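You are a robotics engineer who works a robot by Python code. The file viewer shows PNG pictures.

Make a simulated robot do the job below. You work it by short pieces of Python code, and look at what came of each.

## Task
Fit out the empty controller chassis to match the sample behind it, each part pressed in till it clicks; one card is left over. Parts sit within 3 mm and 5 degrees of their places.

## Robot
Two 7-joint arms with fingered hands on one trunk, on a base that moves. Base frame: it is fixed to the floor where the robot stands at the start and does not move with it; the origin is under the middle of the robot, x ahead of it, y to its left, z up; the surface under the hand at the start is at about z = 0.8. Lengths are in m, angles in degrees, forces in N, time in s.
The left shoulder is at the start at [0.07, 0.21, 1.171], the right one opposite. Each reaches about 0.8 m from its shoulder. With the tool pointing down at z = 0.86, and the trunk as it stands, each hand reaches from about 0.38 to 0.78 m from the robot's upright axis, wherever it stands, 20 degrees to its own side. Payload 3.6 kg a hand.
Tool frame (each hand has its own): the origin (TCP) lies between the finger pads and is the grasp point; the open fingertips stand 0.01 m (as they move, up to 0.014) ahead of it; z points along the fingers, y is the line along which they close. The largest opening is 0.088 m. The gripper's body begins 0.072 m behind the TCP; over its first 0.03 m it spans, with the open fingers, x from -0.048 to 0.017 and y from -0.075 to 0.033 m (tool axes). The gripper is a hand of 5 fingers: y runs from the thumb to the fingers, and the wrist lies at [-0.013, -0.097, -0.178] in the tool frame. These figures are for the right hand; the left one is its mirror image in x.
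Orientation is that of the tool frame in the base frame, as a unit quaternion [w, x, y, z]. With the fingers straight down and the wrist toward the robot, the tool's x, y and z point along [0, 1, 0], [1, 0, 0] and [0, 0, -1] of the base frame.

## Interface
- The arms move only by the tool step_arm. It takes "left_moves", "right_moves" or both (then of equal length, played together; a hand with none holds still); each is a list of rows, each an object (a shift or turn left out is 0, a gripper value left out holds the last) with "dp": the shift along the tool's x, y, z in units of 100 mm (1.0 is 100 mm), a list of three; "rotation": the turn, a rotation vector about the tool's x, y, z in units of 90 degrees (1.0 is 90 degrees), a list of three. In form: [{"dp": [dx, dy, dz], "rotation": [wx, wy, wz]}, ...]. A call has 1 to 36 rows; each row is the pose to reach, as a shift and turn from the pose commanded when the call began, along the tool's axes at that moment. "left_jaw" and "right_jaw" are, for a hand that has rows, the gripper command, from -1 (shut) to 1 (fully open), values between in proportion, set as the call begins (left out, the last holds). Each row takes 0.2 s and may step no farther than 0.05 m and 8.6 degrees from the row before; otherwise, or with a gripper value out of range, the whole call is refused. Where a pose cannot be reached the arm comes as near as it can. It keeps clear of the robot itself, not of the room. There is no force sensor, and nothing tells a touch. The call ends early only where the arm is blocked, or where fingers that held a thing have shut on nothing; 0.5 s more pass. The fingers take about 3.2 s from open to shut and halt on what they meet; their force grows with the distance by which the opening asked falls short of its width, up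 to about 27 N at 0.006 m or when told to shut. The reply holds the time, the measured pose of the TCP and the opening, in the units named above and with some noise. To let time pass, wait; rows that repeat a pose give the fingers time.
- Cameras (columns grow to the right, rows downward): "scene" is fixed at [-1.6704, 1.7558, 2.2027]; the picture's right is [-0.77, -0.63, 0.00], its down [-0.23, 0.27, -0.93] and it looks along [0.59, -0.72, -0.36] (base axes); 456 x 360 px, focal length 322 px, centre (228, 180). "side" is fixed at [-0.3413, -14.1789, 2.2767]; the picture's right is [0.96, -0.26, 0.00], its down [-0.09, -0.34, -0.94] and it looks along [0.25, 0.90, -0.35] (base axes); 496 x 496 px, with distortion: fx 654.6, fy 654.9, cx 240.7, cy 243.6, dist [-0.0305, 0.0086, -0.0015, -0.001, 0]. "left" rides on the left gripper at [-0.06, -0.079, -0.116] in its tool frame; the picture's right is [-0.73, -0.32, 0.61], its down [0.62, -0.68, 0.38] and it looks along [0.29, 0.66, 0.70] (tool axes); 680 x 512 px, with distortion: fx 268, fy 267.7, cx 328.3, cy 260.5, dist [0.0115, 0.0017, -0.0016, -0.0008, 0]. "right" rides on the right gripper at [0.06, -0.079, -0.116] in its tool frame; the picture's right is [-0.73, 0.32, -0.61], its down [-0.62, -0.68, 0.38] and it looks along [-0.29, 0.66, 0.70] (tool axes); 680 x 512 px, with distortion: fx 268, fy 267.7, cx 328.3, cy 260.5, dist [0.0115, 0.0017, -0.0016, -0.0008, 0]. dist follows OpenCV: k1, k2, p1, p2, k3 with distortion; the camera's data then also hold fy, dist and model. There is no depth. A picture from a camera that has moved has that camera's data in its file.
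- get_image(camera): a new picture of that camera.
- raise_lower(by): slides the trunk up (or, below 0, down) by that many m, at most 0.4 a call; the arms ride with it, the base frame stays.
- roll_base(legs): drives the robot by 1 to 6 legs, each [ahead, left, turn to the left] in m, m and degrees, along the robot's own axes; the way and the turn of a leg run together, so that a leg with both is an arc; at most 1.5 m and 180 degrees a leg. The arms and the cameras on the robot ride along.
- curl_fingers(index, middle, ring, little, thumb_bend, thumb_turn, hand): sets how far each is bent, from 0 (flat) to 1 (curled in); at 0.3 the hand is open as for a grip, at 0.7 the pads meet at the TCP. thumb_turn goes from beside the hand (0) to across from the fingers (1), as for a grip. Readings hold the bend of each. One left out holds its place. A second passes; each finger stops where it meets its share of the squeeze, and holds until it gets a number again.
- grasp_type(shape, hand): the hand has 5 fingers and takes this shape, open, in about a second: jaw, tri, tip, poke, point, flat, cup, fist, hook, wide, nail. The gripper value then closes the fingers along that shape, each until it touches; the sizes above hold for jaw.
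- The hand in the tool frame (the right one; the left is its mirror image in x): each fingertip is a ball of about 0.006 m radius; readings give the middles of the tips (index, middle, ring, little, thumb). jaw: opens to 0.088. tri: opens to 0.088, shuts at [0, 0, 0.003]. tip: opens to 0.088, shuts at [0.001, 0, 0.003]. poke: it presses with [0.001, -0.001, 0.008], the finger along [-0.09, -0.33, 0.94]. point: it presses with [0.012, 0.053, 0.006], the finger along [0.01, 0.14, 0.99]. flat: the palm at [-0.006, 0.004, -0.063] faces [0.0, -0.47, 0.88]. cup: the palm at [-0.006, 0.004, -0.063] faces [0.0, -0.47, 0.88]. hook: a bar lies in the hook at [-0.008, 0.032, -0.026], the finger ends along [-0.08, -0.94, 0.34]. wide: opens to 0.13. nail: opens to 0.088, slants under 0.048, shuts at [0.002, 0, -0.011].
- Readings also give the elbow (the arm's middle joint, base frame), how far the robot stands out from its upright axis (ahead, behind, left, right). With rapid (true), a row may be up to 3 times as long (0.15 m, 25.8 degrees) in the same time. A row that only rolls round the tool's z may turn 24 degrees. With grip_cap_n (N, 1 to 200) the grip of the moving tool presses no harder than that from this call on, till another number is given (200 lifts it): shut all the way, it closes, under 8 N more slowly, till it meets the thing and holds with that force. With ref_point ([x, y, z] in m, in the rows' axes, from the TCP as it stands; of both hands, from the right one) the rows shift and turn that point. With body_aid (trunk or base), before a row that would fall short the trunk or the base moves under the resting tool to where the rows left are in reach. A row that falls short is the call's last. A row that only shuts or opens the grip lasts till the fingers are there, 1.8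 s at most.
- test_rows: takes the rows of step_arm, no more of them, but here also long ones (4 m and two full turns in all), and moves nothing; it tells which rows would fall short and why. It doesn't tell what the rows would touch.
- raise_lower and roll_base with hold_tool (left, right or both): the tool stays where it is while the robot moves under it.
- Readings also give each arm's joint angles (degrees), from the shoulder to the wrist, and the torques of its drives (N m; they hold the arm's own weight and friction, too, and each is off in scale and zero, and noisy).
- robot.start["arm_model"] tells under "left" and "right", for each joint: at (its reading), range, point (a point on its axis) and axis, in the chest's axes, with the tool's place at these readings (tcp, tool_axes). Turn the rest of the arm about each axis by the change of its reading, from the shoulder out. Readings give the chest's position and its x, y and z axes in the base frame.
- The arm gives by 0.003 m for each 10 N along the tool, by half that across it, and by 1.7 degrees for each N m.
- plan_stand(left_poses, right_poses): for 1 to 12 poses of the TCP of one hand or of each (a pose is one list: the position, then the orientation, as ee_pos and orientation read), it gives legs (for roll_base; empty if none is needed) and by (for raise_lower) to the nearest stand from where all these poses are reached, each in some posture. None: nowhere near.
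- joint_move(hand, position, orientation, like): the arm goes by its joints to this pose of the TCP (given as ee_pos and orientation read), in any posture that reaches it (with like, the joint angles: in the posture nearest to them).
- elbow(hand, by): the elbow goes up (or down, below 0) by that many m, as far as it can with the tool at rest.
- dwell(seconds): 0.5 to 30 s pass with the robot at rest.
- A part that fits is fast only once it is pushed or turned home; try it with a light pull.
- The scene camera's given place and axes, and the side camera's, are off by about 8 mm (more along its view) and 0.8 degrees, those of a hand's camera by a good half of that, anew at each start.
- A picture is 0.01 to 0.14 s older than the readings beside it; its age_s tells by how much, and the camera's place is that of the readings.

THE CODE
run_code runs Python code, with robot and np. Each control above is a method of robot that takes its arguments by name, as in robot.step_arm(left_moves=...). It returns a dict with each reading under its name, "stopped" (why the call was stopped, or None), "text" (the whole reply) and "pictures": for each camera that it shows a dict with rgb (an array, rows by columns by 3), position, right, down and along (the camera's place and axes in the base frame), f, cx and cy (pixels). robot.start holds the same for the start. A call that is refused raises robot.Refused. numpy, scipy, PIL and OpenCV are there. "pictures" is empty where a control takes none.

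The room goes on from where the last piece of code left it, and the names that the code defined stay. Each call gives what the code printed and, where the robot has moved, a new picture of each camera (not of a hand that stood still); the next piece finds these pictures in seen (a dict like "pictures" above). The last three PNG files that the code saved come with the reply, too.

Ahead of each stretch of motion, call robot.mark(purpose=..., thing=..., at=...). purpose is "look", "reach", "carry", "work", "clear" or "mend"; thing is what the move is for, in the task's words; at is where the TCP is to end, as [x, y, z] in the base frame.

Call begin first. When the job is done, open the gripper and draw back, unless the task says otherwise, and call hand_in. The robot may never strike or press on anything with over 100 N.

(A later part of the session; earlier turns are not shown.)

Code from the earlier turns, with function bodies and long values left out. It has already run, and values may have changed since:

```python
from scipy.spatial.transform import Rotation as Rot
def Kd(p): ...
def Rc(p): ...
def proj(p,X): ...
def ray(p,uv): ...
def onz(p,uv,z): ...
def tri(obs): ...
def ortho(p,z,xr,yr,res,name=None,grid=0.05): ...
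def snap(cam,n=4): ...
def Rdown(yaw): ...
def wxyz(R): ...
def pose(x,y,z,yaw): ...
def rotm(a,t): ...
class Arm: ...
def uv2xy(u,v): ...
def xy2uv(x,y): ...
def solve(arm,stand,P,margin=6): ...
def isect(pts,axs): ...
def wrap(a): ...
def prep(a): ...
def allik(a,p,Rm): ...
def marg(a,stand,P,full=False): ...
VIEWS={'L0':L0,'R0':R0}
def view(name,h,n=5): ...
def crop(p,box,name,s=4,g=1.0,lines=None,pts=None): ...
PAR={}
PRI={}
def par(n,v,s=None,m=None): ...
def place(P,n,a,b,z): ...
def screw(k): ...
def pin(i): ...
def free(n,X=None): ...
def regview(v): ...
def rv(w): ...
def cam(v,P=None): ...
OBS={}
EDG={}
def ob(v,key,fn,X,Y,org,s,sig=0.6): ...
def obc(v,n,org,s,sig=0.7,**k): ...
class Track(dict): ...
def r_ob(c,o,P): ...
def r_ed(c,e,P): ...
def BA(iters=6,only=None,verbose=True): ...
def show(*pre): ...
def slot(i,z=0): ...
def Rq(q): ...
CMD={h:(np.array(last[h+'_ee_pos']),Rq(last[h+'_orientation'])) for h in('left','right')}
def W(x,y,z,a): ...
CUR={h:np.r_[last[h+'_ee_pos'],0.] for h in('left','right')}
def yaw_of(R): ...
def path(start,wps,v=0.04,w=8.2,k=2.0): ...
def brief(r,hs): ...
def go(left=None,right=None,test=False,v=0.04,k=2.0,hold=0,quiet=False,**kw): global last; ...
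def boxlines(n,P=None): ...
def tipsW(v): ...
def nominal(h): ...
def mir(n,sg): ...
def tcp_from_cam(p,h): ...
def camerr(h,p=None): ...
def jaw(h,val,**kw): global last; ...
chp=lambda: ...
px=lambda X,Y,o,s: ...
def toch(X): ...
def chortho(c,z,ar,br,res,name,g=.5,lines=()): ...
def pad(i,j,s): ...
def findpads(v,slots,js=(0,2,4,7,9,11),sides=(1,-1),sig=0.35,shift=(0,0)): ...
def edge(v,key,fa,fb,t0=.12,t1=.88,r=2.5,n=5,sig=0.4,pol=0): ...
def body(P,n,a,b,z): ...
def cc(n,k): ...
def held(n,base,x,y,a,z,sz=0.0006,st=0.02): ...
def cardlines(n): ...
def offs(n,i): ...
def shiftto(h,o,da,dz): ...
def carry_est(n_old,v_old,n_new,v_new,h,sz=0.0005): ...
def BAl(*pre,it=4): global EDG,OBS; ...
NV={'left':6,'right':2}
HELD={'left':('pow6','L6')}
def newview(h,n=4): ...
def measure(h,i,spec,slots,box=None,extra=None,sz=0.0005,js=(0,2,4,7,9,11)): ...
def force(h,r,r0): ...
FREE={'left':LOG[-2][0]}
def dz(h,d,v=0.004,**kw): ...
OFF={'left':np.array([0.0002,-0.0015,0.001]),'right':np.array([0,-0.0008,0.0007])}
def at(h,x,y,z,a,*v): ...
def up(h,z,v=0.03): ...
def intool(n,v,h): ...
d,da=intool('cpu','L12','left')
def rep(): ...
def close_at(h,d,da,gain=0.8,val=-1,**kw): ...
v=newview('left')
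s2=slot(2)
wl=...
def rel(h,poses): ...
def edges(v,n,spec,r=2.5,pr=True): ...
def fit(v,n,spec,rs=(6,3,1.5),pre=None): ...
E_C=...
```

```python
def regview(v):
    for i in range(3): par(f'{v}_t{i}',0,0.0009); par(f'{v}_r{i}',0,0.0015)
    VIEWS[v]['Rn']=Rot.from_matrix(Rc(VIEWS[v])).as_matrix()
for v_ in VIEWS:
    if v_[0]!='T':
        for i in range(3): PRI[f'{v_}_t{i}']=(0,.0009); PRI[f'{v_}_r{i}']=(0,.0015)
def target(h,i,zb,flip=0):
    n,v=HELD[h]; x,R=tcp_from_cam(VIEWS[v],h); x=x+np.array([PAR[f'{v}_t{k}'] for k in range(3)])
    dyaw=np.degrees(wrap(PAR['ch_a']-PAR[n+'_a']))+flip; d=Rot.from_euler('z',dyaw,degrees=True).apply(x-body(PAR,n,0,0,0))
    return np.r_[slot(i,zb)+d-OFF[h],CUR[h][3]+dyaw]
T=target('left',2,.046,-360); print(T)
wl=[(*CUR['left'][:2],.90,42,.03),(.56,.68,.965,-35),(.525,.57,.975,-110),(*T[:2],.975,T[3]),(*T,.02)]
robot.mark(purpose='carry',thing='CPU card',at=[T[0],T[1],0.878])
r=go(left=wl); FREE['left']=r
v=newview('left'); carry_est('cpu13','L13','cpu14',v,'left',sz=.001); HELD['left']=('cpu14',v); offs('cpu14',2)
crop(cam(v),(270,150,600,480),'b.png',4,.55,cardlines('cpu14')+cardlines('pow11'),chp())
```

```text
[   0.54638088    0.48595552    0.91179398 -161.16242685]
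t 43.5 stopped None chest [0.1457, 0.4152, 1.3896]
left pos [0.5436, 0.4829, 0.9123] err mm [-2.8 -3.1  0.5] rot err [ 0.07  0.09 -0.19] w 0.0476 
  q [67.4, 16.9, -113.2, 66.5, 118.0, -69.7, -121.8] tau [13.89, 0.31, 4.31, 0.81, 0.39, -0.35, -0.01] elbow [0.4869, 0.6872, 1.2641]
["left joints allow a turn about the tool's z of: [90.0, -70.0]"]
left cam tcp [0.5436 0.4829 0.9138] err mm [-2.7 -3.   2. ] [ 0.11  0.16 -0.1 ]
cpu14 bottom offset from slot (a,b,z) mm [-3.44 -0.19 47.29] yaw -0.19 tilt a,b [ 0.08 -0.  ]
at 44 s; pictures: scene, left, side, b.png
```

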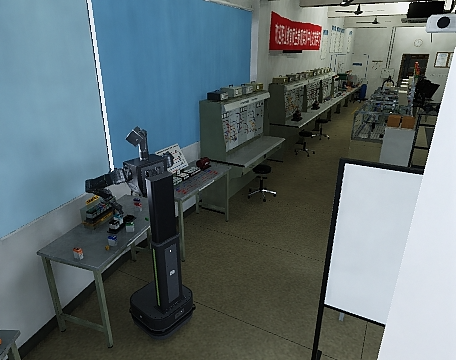

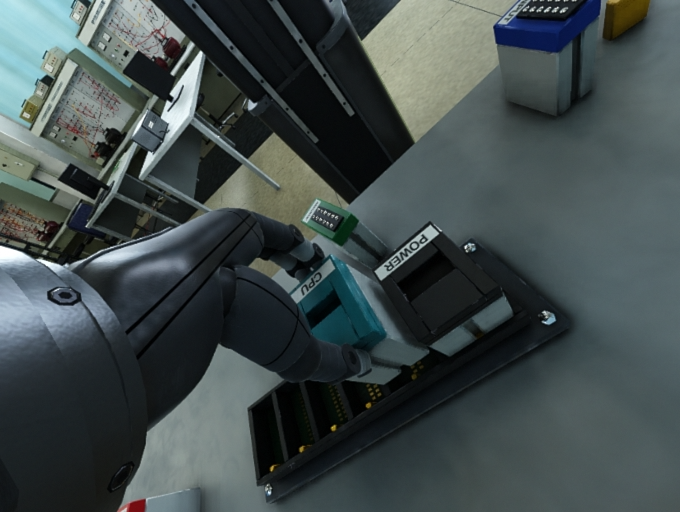

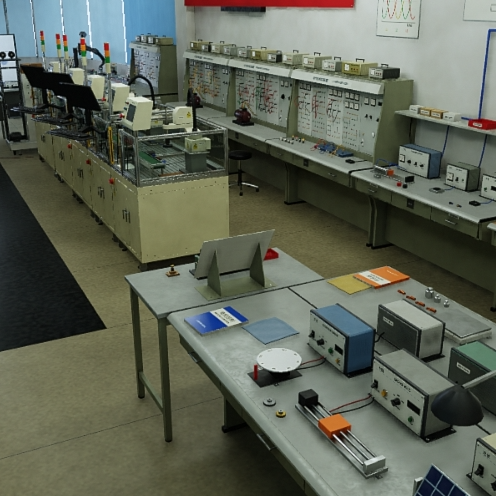

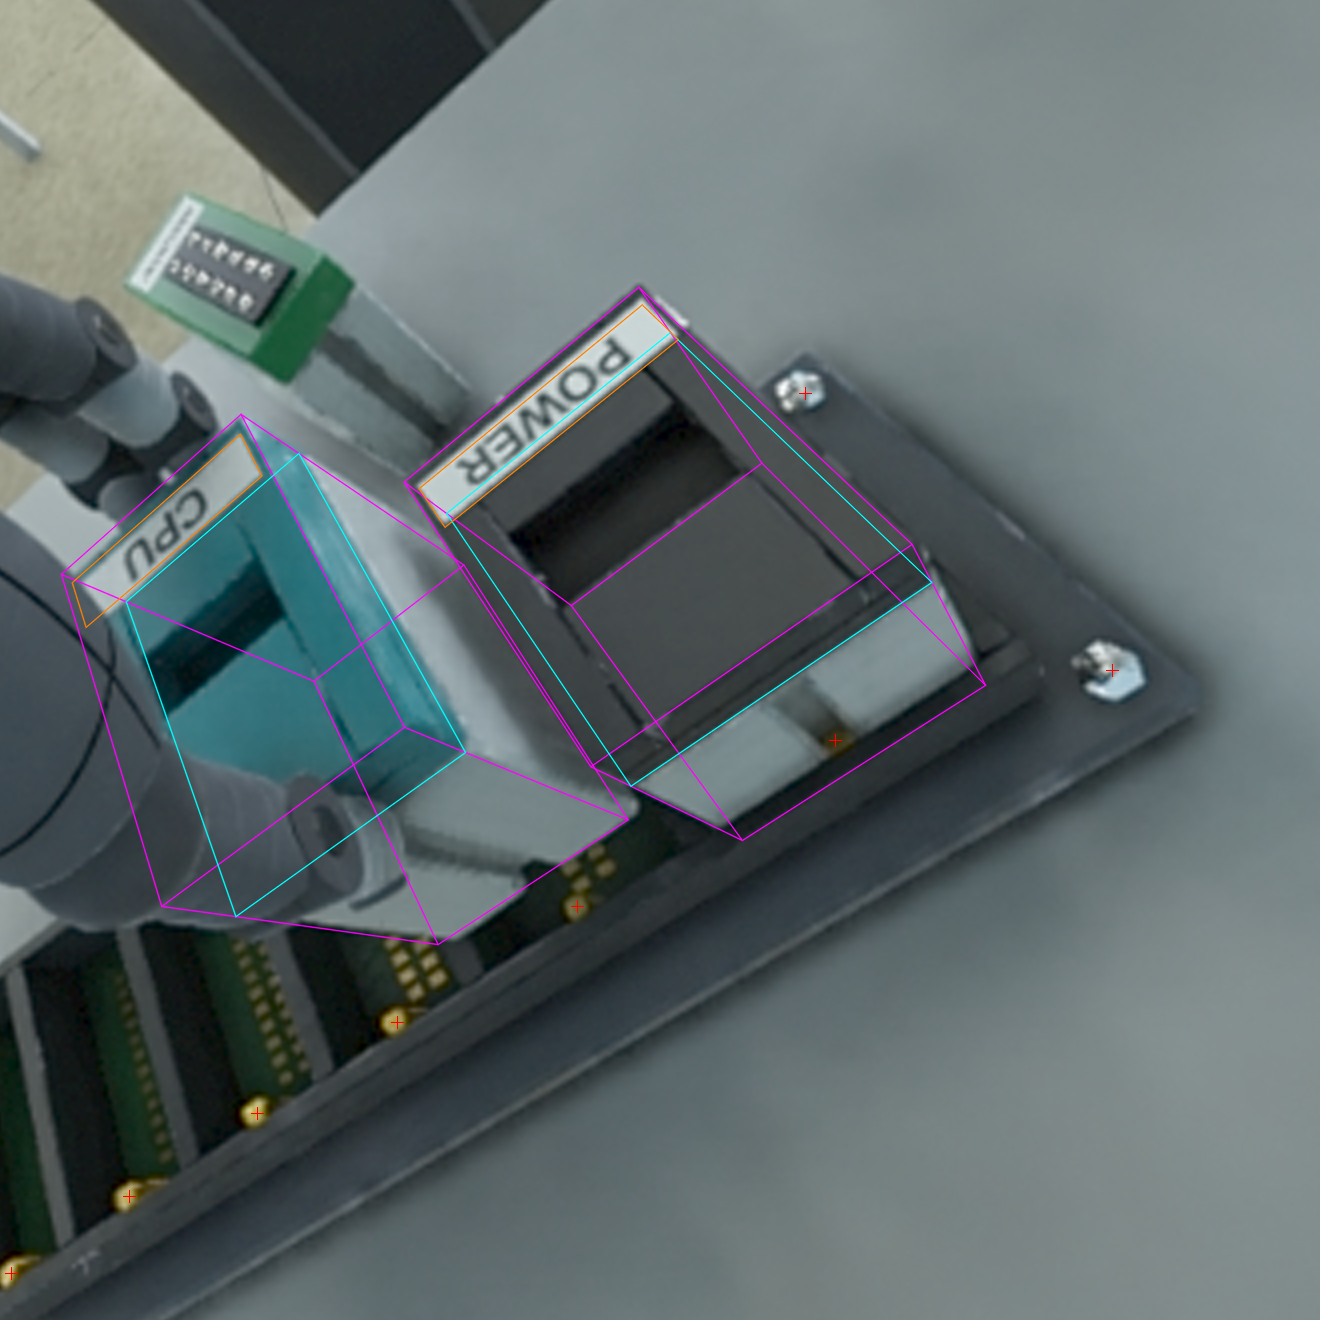

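```python
def blob(v,key,fn,rad,sig=.6,mode='lum'):
    c=cam(v); a=c['rgb'].astype(float); g=a.mean(2) if mode=='lum' else (a[...,0]+a[...,1])/2-a[...,2]*.6
    X=fn(PAR); u0=proj(c,X)[0]; u=u0.copy(); R=rad*c['f']/((X-c['position'])@c['along']); n=int(R*2)+2
    if not(n+2<u[0]<677-n and n+2<u[1]<509-n): return
    for it in range(8):
        xs,ys=np.meshgrid(np.arange(-n,n+1)+round(u[0]),np.arange(-n,n+1)+round(u[1])); xs=np.clip(xs,0,679);ys=np.clip(ys,0,511); w=g[ys,xs]; m=(xs-u[0])**2+(ys-u[1])**2<(1.5*R)**2
        lo=np.percentile(w,30); hi=w[m].max(); w=np.clip((w-lo)/(hi-lo+1e-6)-.25,0,.3)*m
        if w.sum()==0: return
        u=np.array([(w*xs).sum(),(w*ys).sum()])/w.sum()
    if hi-lo>25 and np.linalg.norm(u-u0)<5: OBS[(v,key)]=(fn,u,sig); return (u-u0).round(1)
E_Pback=[('BLc-BRc',.08,.4),('BRc-BLc',.08,.4),'BLl-BRl','FLl-FRl']
def ref_back(v):
    edges(v,'pow11',E_Pback,r=3,pr=False)
    return [blob(v,'s'+k,screw(k),.0035,.8) for k in('FL','BL','BR')],[blob(v,f'p{i}',pin(i),.002,.6,'y') for i in(3,4)]
v='L14'
print(ref_back(v)); findpads(v,(3,),js=(1,2,3))
E_C2=[('BLb-BRb',.08,.35),('BRb-BLb',.08,.35),'FLc-BLc',('BLc-BRc',.08,.33),('BLl-BRl',.1,.85),('FLl-FRl',.1,.85),('BRb-BRc',.08,.5),('FLl-BLl',.2,.8)]
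fit(v,'cpu14',E_C2,rs=(4,2,1.5)); offs('cpu14',2)
obc(v,'green',(270,150),4,FLt=(188,192),FRt=(124,280))
BA(3); rep(); o,da=offs('cpu14',2)
crop(cam(v),(270,220,500,450),'b.png',5,.55,cardlines('cpu14'),chp())
crop(cam(v),(480,0,680,130),'a.png',6,.7,cardlines('blue'))
```

```text
([array([-1.8, -1.3]), array([1.1, 0.6]), array([-0.8,  0.5])], [array([-0.7, -0.3]), array([-0.6, -0.3])])
L14 pads 5 [-0.42 -0.83] [0.21 0.52]
rms px 0.44 bad: [(('L14', 'sFL'), [2.5, 0.1]), (('L14', 'q3_3_1'), [-0.3, 1.3])]
rms px 0.44 bad: [(('L14', 'sFL'), [2.5, 0.2]), (('L14', 'q3_3_1'), [-0.3, 1.3])]
rms px 0.44 bad: [(('L14', 'sFL'), [2.5, 0.2]), (('L14', 'q3_3_1'), [-0.3, 1.3])]
cpu14 bottom offset from slot (a,b,z) mm [-3.52  2.04 45.38] yaw 1.22 tilt a,b [-0.02 -1.76]
rms px 0.23 bad: [(('L0', 'powFLb'), [1.4, 0.0]), (('L0', 'orangeFRt'), [-0.9, 1.6]), (('L14', 'sFL'), [1.5, 0.1])]
left_t0=0.5±0.6  left_r0=-0.44±0.08°  left_t1=-1.3±0.5  left_r1=0.08±0.08°  left_t2=-9.1±0.8  left_r2=-0.04±0.07°  right_t0=4.6±0.7  right_r0=0.27±0.11°  right_t1=0.9±0.6  right_r1=-0.36±0.12°  right_t2=-0.0±0.9  right_r2=-0.64±0.10°
zt=801.6±1.0  D=57.3±0.2  H=74.5±0.3  Wio=28.9±0.2  Wcpu=40.7±0.2  Wpow=49.3±0.1  ch_x=563.2±0.5  ch_y=442.6±0.4  ch_a=19.83±0.09°  pb1=98.1±0.2  pb2=45.1±0.2  pb3=2.4±0.2  pb4=-34.3±0.2  pb5=-71.1±0.3  pb6=-108.0±0.3  qz=12.1±0.5  cap=15.8±0.1
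cpu14 bottom offset from slot (a,b,z) mm [-3.59  1.75 45.8 ] yaw 1.18 tilt a,b [ 0.05 -1.62]
at 44 s; pictures: b.png, a.png
```

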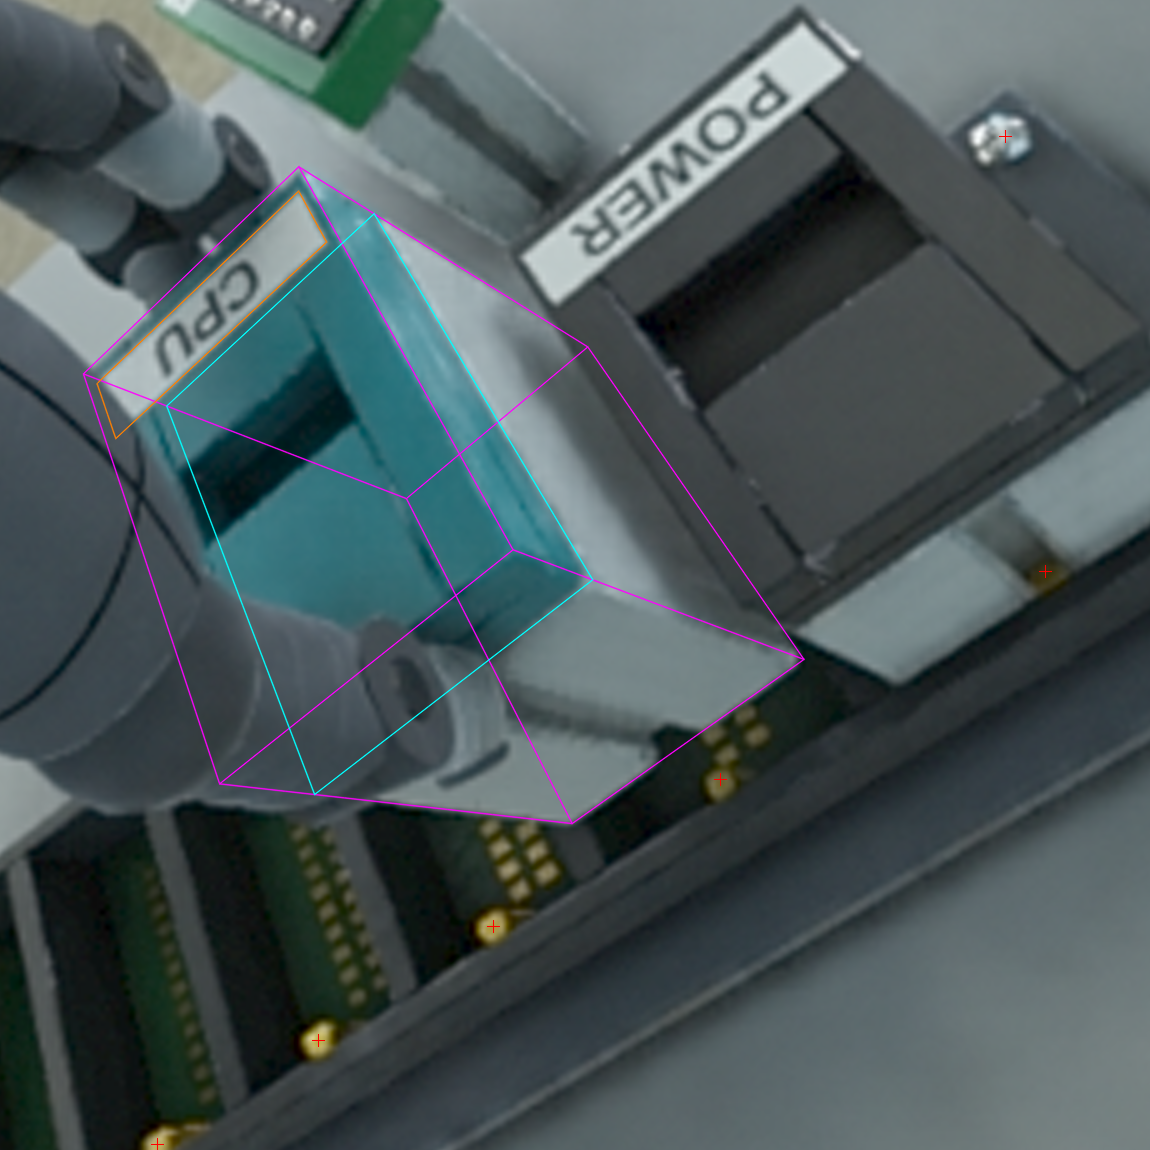

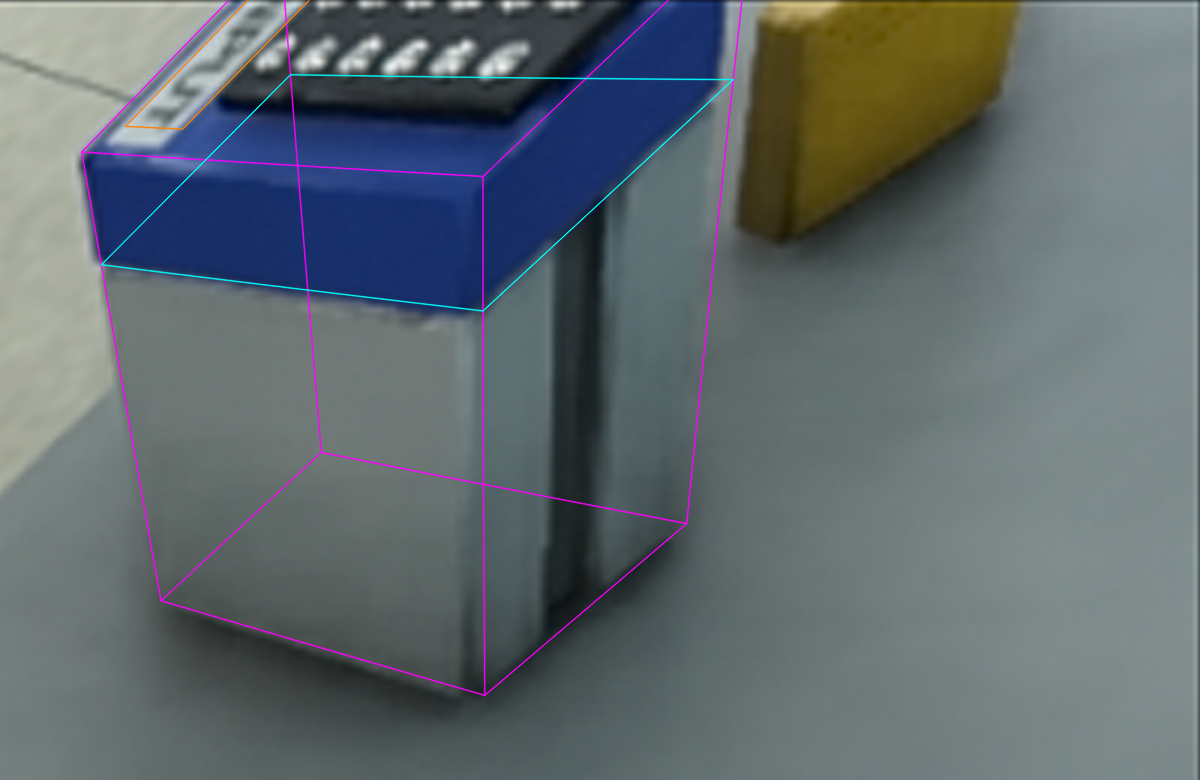

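```python
def measure(h,i,spec,ref,box=None,sz=0.001,pic=True):
    n0,v0=HELD[h]; v=newview(h); n=n0.rstrip('0123456789')+str(NV[h]); carry_est(n0,v0,n,v,h,sz); HELD[h]=(n,v)
    import io,contextlib
    with contextlib.redirect_stdout(io.StringIO()):
        for it in range(3): ref(v); BAl(v)
    # start from the pose in the camera as last seen
    ca,cb=cam(v0),cam(v); T=lambda X:(Rc(ca)@(X-ca['position']))@Rc(cb)+cb['position']
    O=T(body(PAR,n0,0,0,0)); A=T(body(PAR,n0,1,0,0))-O; Z=T(body(PAR,n0,0,0,1))-O; a=np.arctan2(A[1],A[0])
    held(n,n0,O[0],O[1],np.degrees(a),O[2]-PAR['zt'],sz); PAR[n+'_ta']=Z[0]*np.cos(a)+Z[1]*np.sin(a); PAR[n+'_tb']=-Z[0]*np.sin(a)+Z[1]*np.cos(a)
    print('if unslipped:',end=' '); offs(n,i)
    with contextlib.redirect_stdout(io.StringIO()): fit(v,n,spec,rs=(5,2))
    fit(v,n,spec,rs=(1.5,))
    box=box or ((270,220,500,450) if h=='left' else (150,220,380,450))
    if pic: crop(cam(v),box,'b.png',4,.6,cardlines(n))
    return offs(n,i)
def refB(v): ref_back(v); findpads(v,(3,),js=(1,2)); OBS.pop((v,'sFL'),None)
OBS.pop(('L14','sFL'),None);OBS.pop(('L14','q3_3_1'),None)
q=shiftto('left',o,da,-0.004); q2=q.copy(); q2[2]-=0.008
r=go(left=[(*q,.004),(*q2,.006)],k=1.0); FREE['left']=r
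o,da=measure('left',2,E_C2,refB)
```

```text
t 44.8 stopped None chest [0.1457, 0.4153, 1.3896]
left pos [0.5498, 0.4832, 0.901] err mm [-0.6 -2.3  1.2] rot err [0.14 0.19 0.  ] w 0.0477 
  q [65.6, 14.8, -112.8, 61.4, 117.8, -71.1, -125.1] tau [13.63, -0.73, 4.25, 0.37, 0.42, -0.38, -0.01] elbow [0.4853, 0.6756, 1.2552]
["left joints allow a turn about the tool's z of: [80.0, -80.0]"]
left cam tcp [0.5492 0.4832 0.9013] err mm [-1.2 -2.4  1.5] [0.22 0.21 0.05]
if unslipped: cpu15 bottom offset from slot (a,b,z) mm [ 1.05  0.44 33.18] yaw 0.08 tilt a,b [ 0.09 -1.76]
rms px 0.4 bad: [(('L15', 'q3_1_1'), [-0.5, 2.8])]
cpu15 bottom offset from slot (a,b,z) mm [ 1.04 -0.12 33.38] yaw -1.1 tilt a,b [ 0.26 -1.7 ]
at 45 s; pictures: scene, left, side, b.png
```

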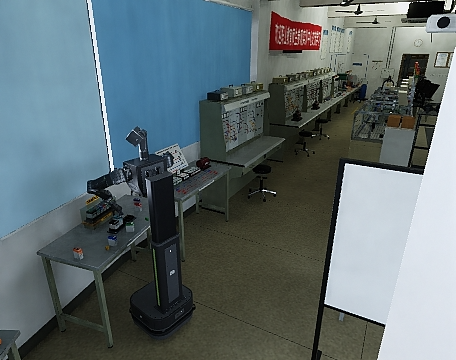

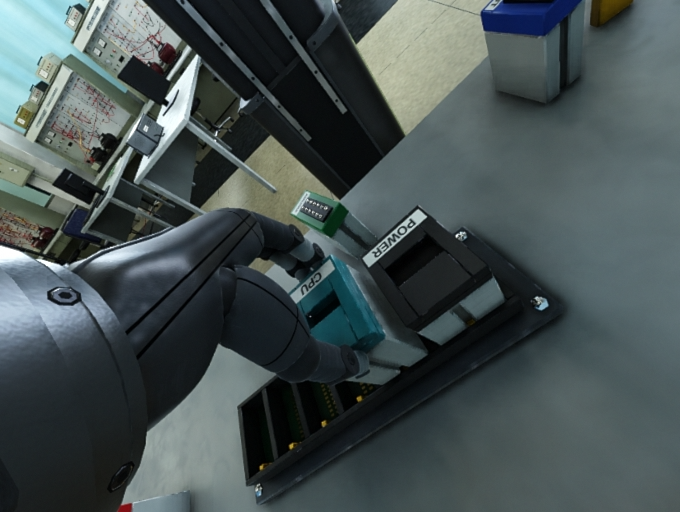

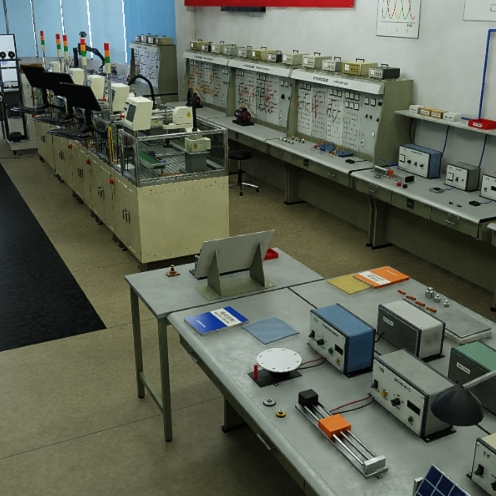

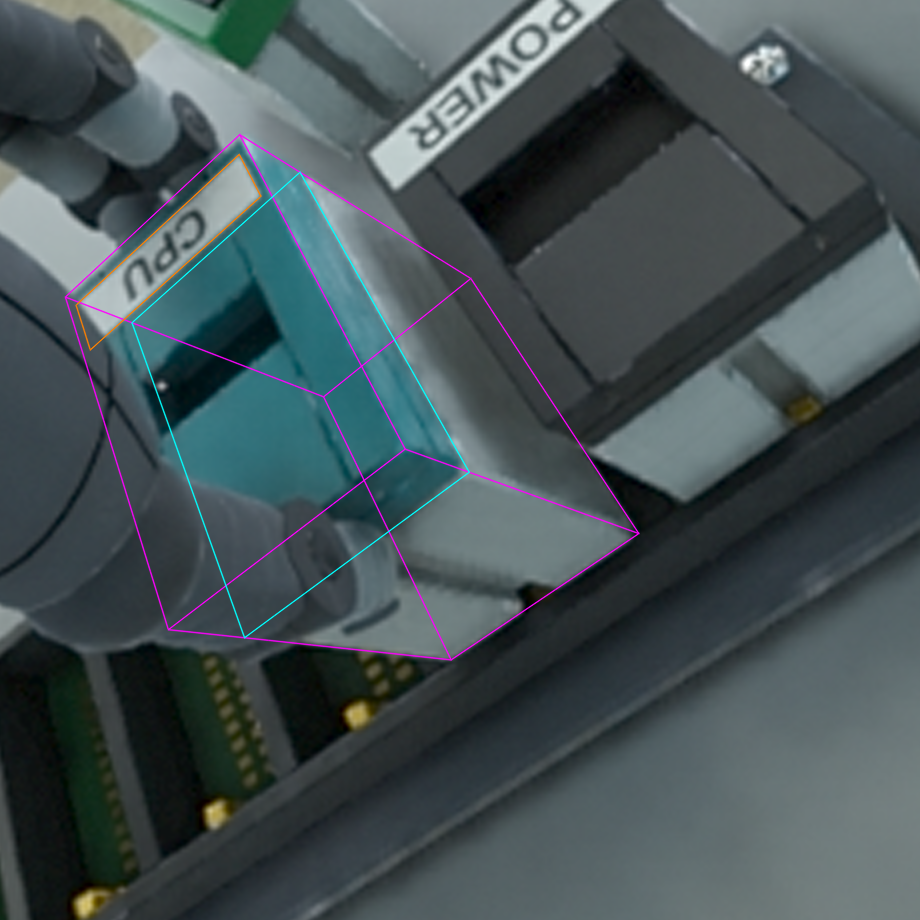

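```python
def refB(v): ref_back(v); OBS.pop((v,'sFL'),None)
for k in list(OBS):
    if k[0]=='L15' and k[1][0]=='q': del OBS[k]
q=shiftto('left',o*0.9,da*.6,-0.0005); q2=q.copy(); q2[2]-=0.007
r=go(left=[(*q,0.001),(*q2,0.004)],k=1.0); F=force('left',r,FREE['left'])
o,da=measure('left',2,E_C2[2:],refB)
```

```text
t 46.1 stopped None chest [0.1444, 0.4161, 1.3904]
left pos [0.5479, 0.4858, 0.8978] err mm [-1.5  0.5  5.5] rot err [ 0.2   0.28 -0.18] w 0.047 
  q [65.0, 14.5, -112.5, 60.4, 117.8, -71.3, -125.2] tau [9.32, -1.71, 2.57, -0.14, -0.13, 1.17, -0.2] elbow [0.4823, 0.6746, 1.2531]
["left joints allow a turn about the tool's z of: [80.0, -80.0]"]
force on hand N [-1.   3.8 14.3]
left cam tcp [0.5484 0.4836 0.8993] err mm [-1.  -1.7  7. ] [ 0.23  0.31 -0.13]
if unslipped: cpu16 bottom offset from slot (a,b,z) mm [ 0.4   0.87 31.2 ] yaw -0.62 tilt a,b [ 0.36 -1.75]
rms px 0.23 bad: [(('L16', 'ecpu16BLc-BRc'), [0.2, -0.0, 0.2, 0.2, -1.3])]
cpu16 bottom offset from slot (a,b,z) mm [ 0.21 -1.75 32.03] yaw -1.4 tilt a,b [-0.09  0.58]
at 46 s; pictures: scene, side, b.png
```

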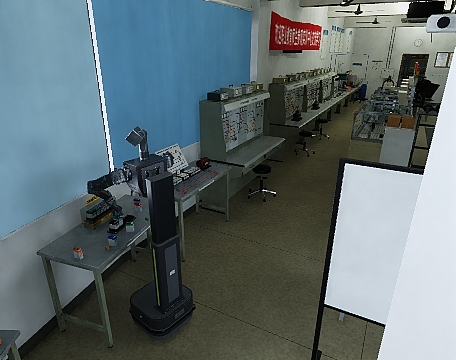

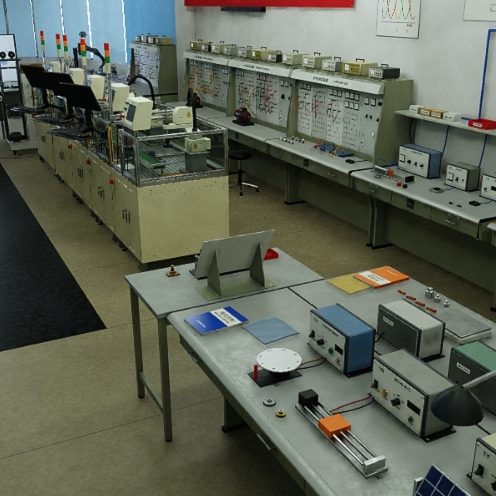

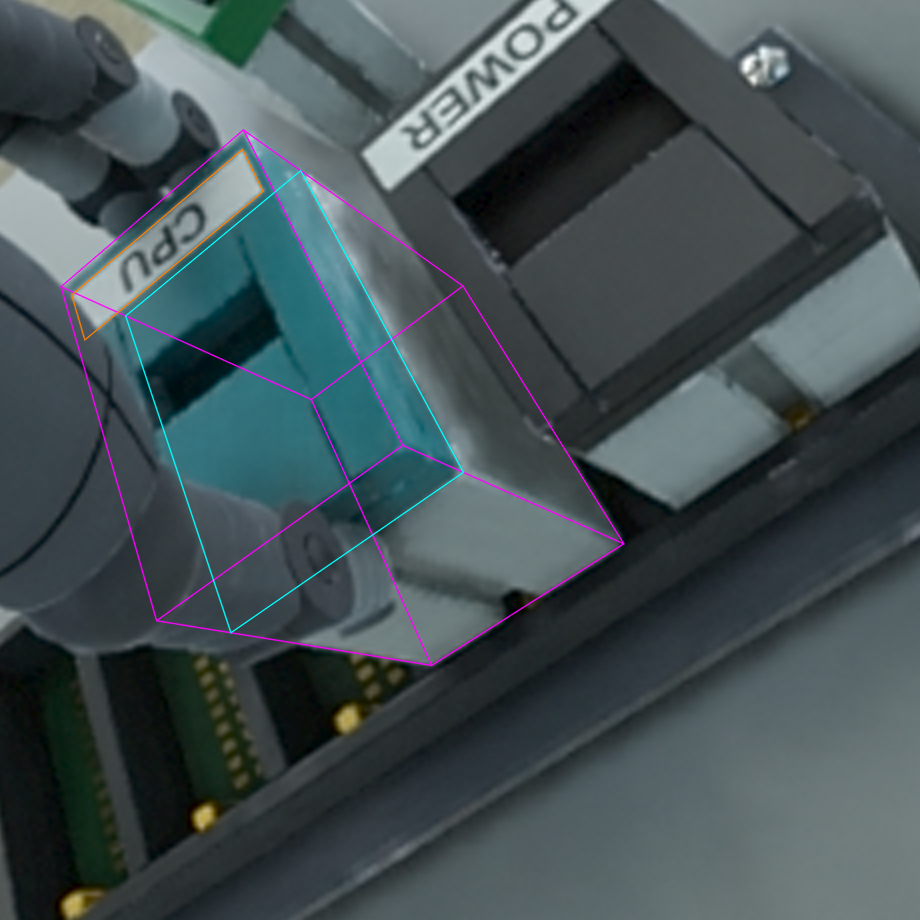

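```python
robot.mark(purpose='mend',thing='CPU card',at=[0.548,0.486,0.899])
q0=CUR['left'].copy(); q0[2]+=0.0065; q=shiftto('left',o,da*.8,0.0068)
r=go(left=[(*q0,0.004),(*q,0.0015)],k=1.0); F=force('left',r,FREE['left'])
o,da=measure('left',2,E_C2,refB)
```

```text
t 47.5 stopped None chest [0.1463, 0.4152, 1.3908]
left pos [0.5471, 0.4843, 0.8994] err mm [-1.5 -2.6  0.3] rot err [ 0.09 -0.07 -0.05] w 0.0472 
  q [65.3, 15.9, -112.3, 62.7, 117.2, -70.0, -123.5] tau [13.54, 0.15, 4.45, 0.85, 0.5, -0.32, 0.0] elbow [0.4831, 0.6816, 1.2559]
["left joints allow a turn about the tool's z of: [80.0, -80.0]"]
force on hand N [ 0.2  0.4 -0.2]
left cam tcp [0.5464 0.4848 0.9005] err mm [-2.2 -2.1  1.4] [ 0.2  -0.01 -0.07]
if unslipped: cpu17 bottom offset from slot (a,b,z) mm [ 0.4  -1.19 33.47] yaw -0.23 tilt a,b [-0.42  0.76]
rms px 0.24 bad: []
cpu17 bottom offset from slot (a,b,z) mm [ 0.47  1.7  32.59] yaw 0.85 tilt a,b [-0.04 -1.65]
at 47 s; pictures: scene, side, b.png
```

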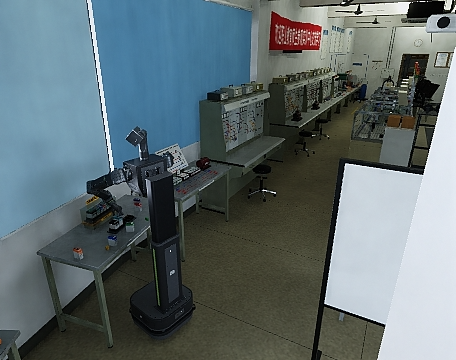

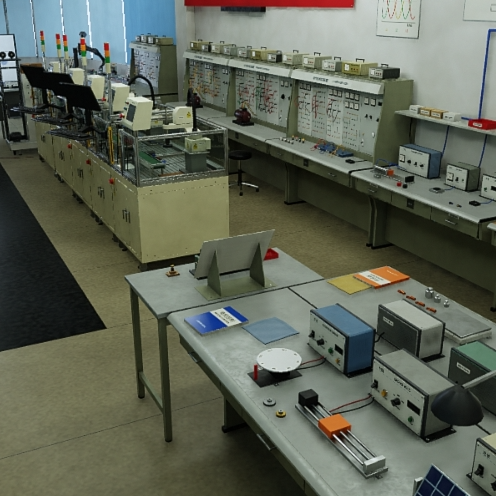

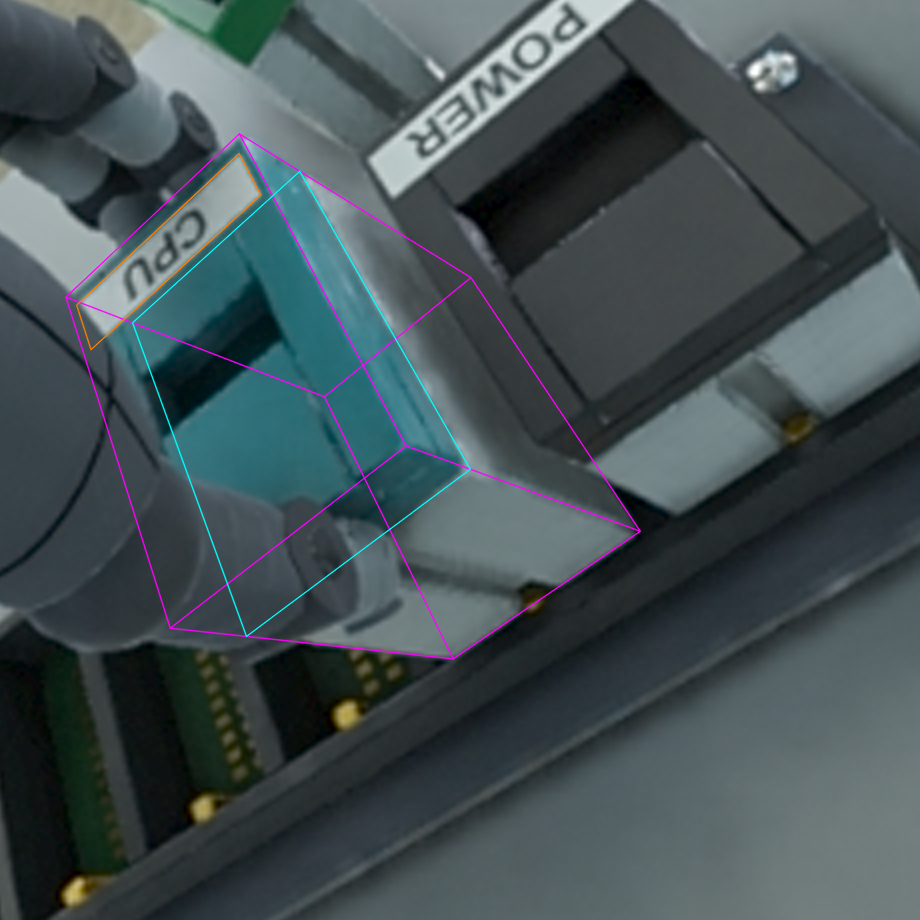

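```python
offs('pow11',1); offs('pow10',1); offs('pow7',1)
X=slot(1); held('powB','pow',X[0],X[1],np.degrees(PAR['ch_a']),.012,sz=.002,st=.0005)
for v in('L14','L15','L17'):
    for k in list(EDG):
        if k[0]==v and 'pow11' in k[1]: del EDG[k]
    edges(v,'powB',E_Pback+[('FLl-BLl',.2,.8),('FRl-BRl',.2,.8),('BLc-BLb',.1,.5),('BRc-BRb',.1,.5)],r=2.5,pr=False)
    blob(v,'p5',pin(5),.002,.8,'y')
BAl('powB','L14','L15','L17','cpu14','cpu15','cpu17'); offs('powB',1); offs('cpu15',2); offs('cpu17',2)
def slotlines(zr=.0318,cl=.001):
    out=[]
    for i,Wn in enumerate(['Wpow','Wcpu']+['Wio']*4):
        w=PAR[Wn]/2+cl; d=PAR['D']/2+cl; b=PAR[f'pb{i+1}']; c=[place(PAR,'ch',x*d,b+y*w,zr) for x,y in((1,1),(1,-1),(-1,-1),(-1,1))]
        out+=[(c[k],c[(k+1)%4],(0,255,0)) for k in range(4)]
    return out
crop(cam('L17'),(330,300,520,430),'a.png',8,.5,slotlines(),chp())
crop(cam('L6'),(360,240,530,410),'b.png',8,.45,slotlines(),chp())
```

```text
pow11 bottom offset from slot (a,b,z) mm [-0.2  -0.23 12.26] yaw 0.4 tilt a,b [0.19 0.04]
pow10 bottom offset from slot (a,b,z) mm [-0.2  -0.33 11.97] yaw 0.45 tilt a,b [0.21 0.17]
pow7 bottom offset from slot (a,b,z) mm [-0.07 -0.39 23.77] yaw 0.75 tilt a,b [0.12 0.55]
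rms px 0.22 bad: []
powB bottom offset from slot (a,b,z) mm [-0.14 -0.17 12.66] yaw 0.74 tilt a,b [ 0.01 -0.  ]
cpu15 bottom offset from slot (a,b,z) mm [ 1.01  0.36 33.89] yaw -1.08 tilt a,b [ 0.23 -1.71]
cpu17 bottom offset from slot (a,b,z) mm [ 0.46  1.74 33.08] yaw 0.88 tilt a,b [-0.08 -1.68]
at 47 s; pictures: a.png, b.png
```

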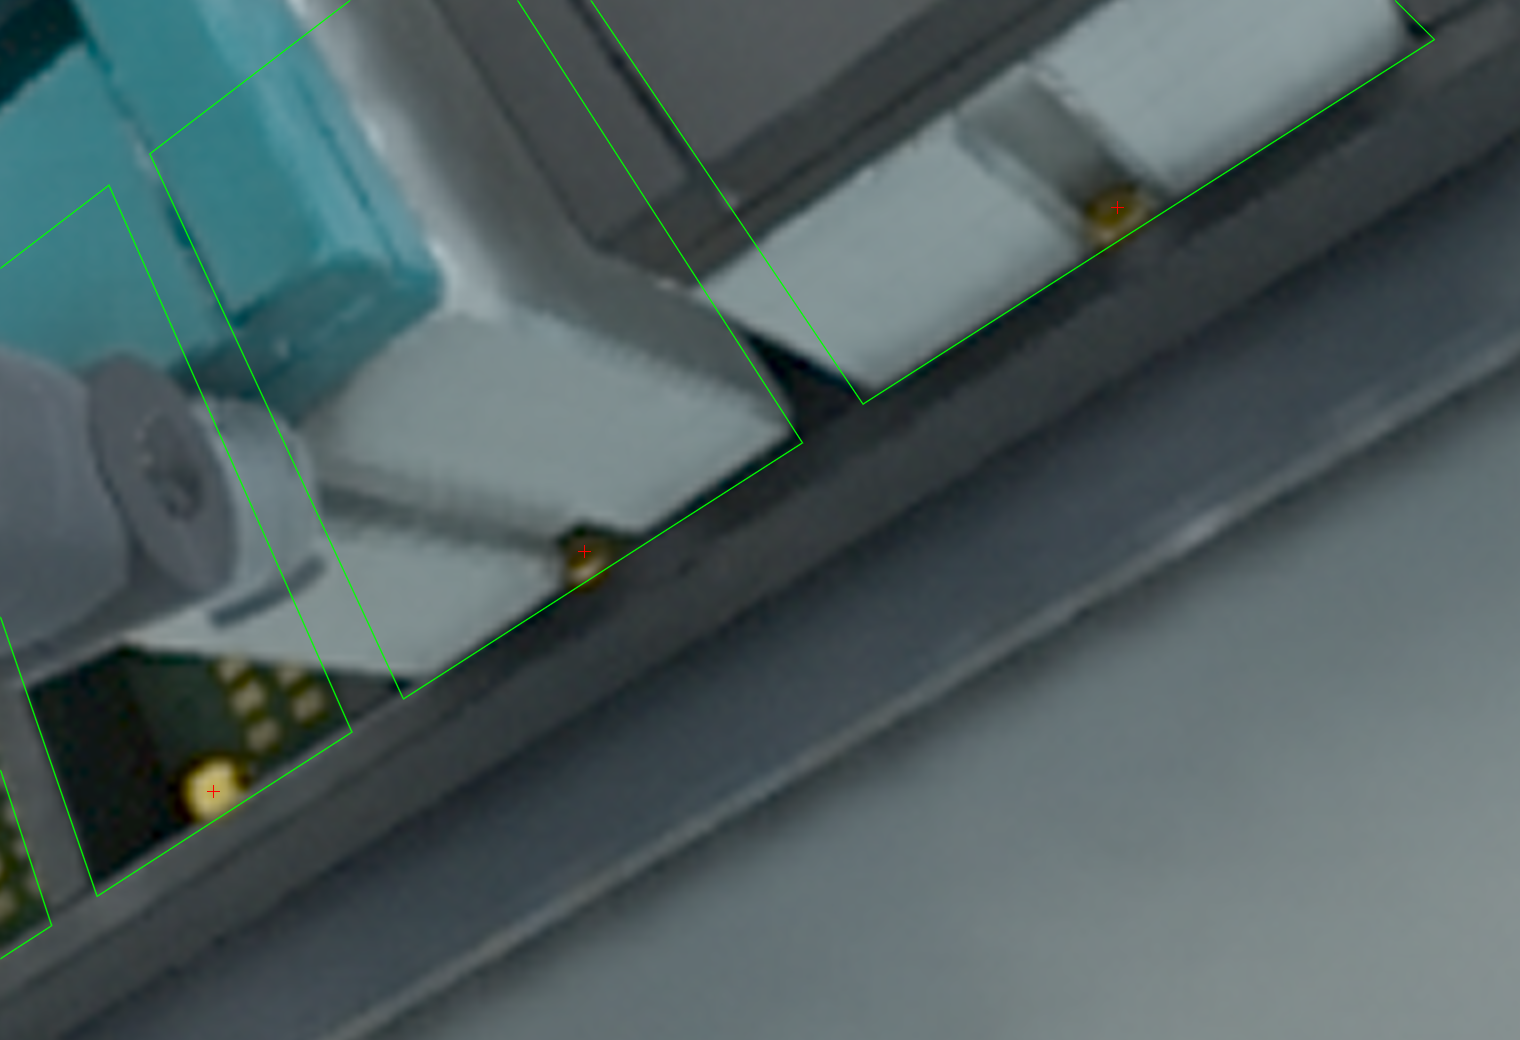

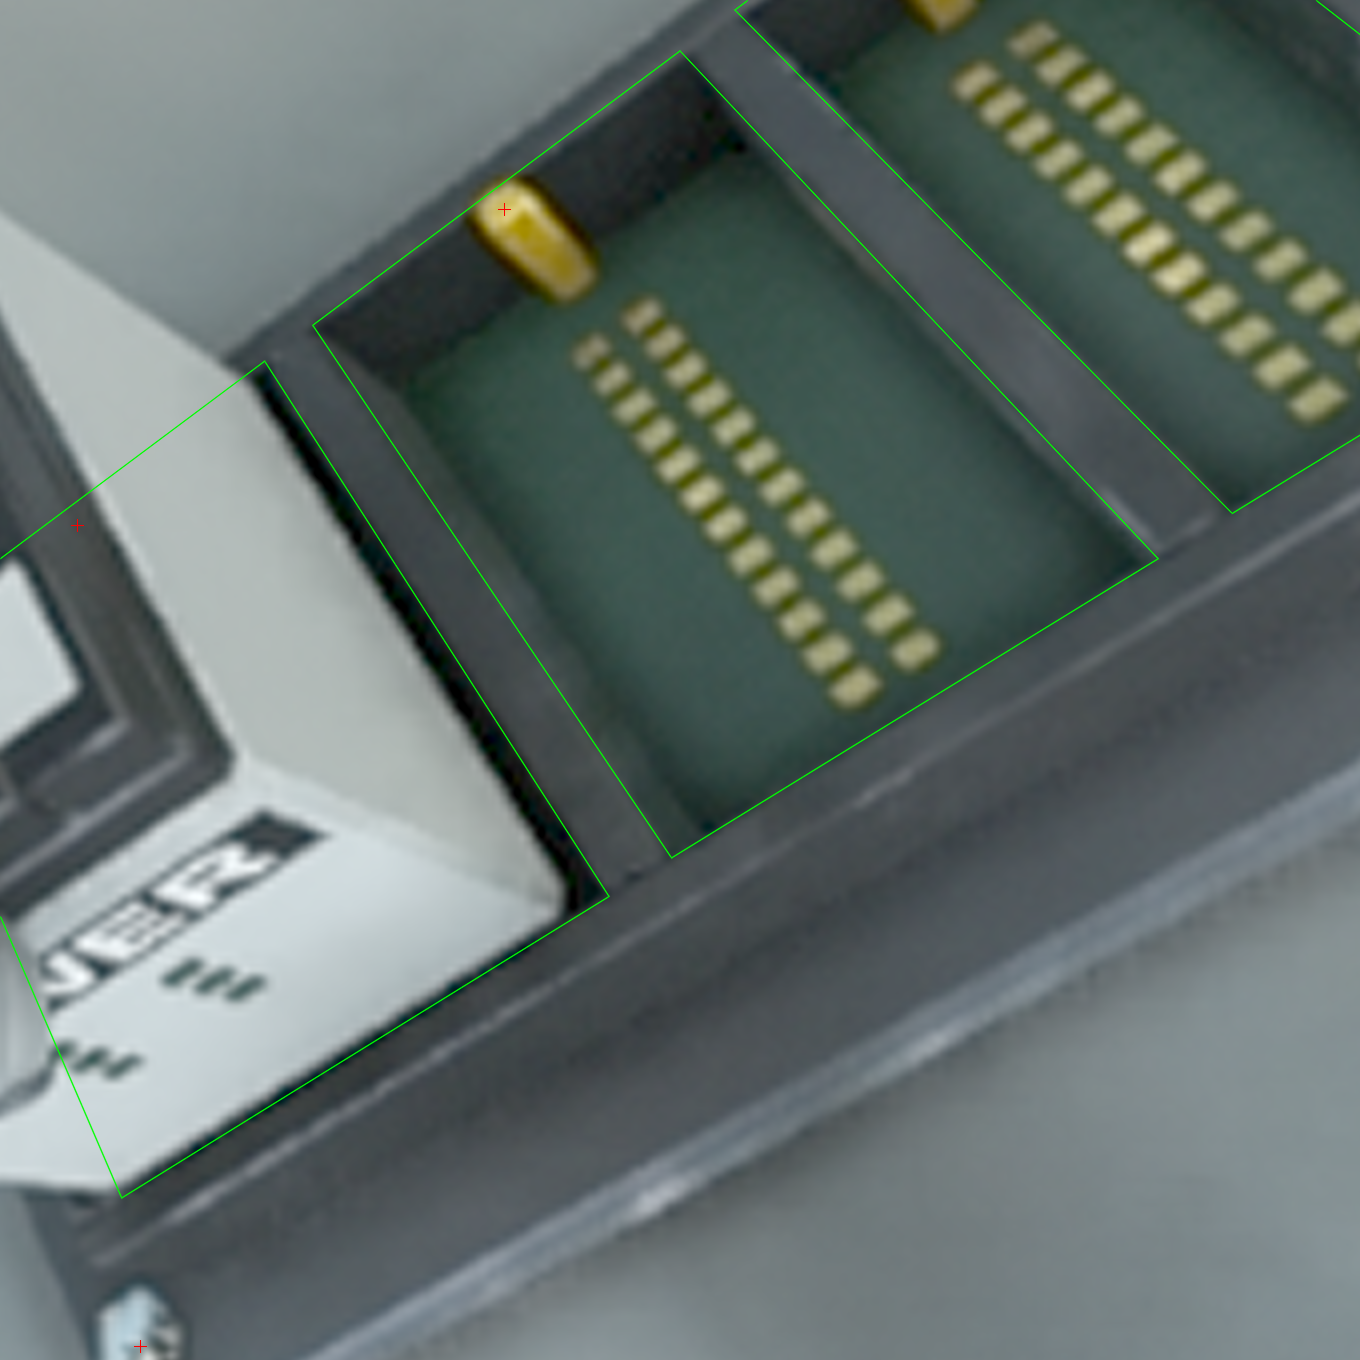

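```python
def rel_ch(h,a,b,z,yaw=0,v=0.002): return (*shiftto(h,-np.array([a,b])/1000,-yaw,z/1000),v)
robot.mark(purpose='carry',thing='CPU card',at=[0.548,0.485,0.879])
r=go(left=[rel_ch('left',-.45,-.7,-1.2,-.6,.0012),rel_ch('left',-.45,-1.6,-2.1,-.6,.0012),rel_ch('left',-.45,-1.9,-3.2,-.6,.0012),rel_ch('left',-.45,-1.6,-6,-.6,.003)],k=1.0); F=force('left',r,FREE['left'])
def refB(v):
    edges(v,'powB',E_Pback+[('FLl-BLl',.2,.8),('FRl-BRl',.2,.8),('BLc-BLb',.1,.5)],r=3,pr=False)
    [blob(v,'s'+k,screw(k),.0035,.8) for k in('BL','BR')],[blob(v,f'p{i}',pin(i),.002,.6,'y') for i in(4,5)]
o,da=measure('left',2,E_C2[2:],refB)
```

```text
t 48.9 stopped None chest [0.1462, 0.4152, 1.3908]
left pos [0.5491, 0.483, 0.8943] err mm [ 0.3 -2.2  1.2] rot err [0.   0.   0.04] w 0.0472 
  q [64.5, 15.0, -112.1, 60.9, 117.1, -70.3, -124.5] tau [13.42, -0.76, 4.15, 0.35, 0.4, -0.36, 0.01] elbow [0.4831, 0.6755, 1.2495]
["left joints allow a turn about the tool's z of: [80.0, -80.0]"]
force on hand N [0.1 0.  0.5]
left cam tcp [0.5479 0.4839 0.8943] err mm [-0.9 -1.4  1.2] [ 0.16 -0.04  0.07]
if unslipped: cpu18 bottom offset from slot (a,b,z) mm [-0.09  0.68 27.68] yaw 0.46 tilt a,b [-0.02 -1.68]
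rms px 0.28 bad: []
cpu18 bottom offset from slot (a,b,z) mm [-0.63 -0.18 27.42] yaw 0.29 tilt a,b [ 0.24 -1.45]
at 49 s; pictures: scene, left, side, b.png
```

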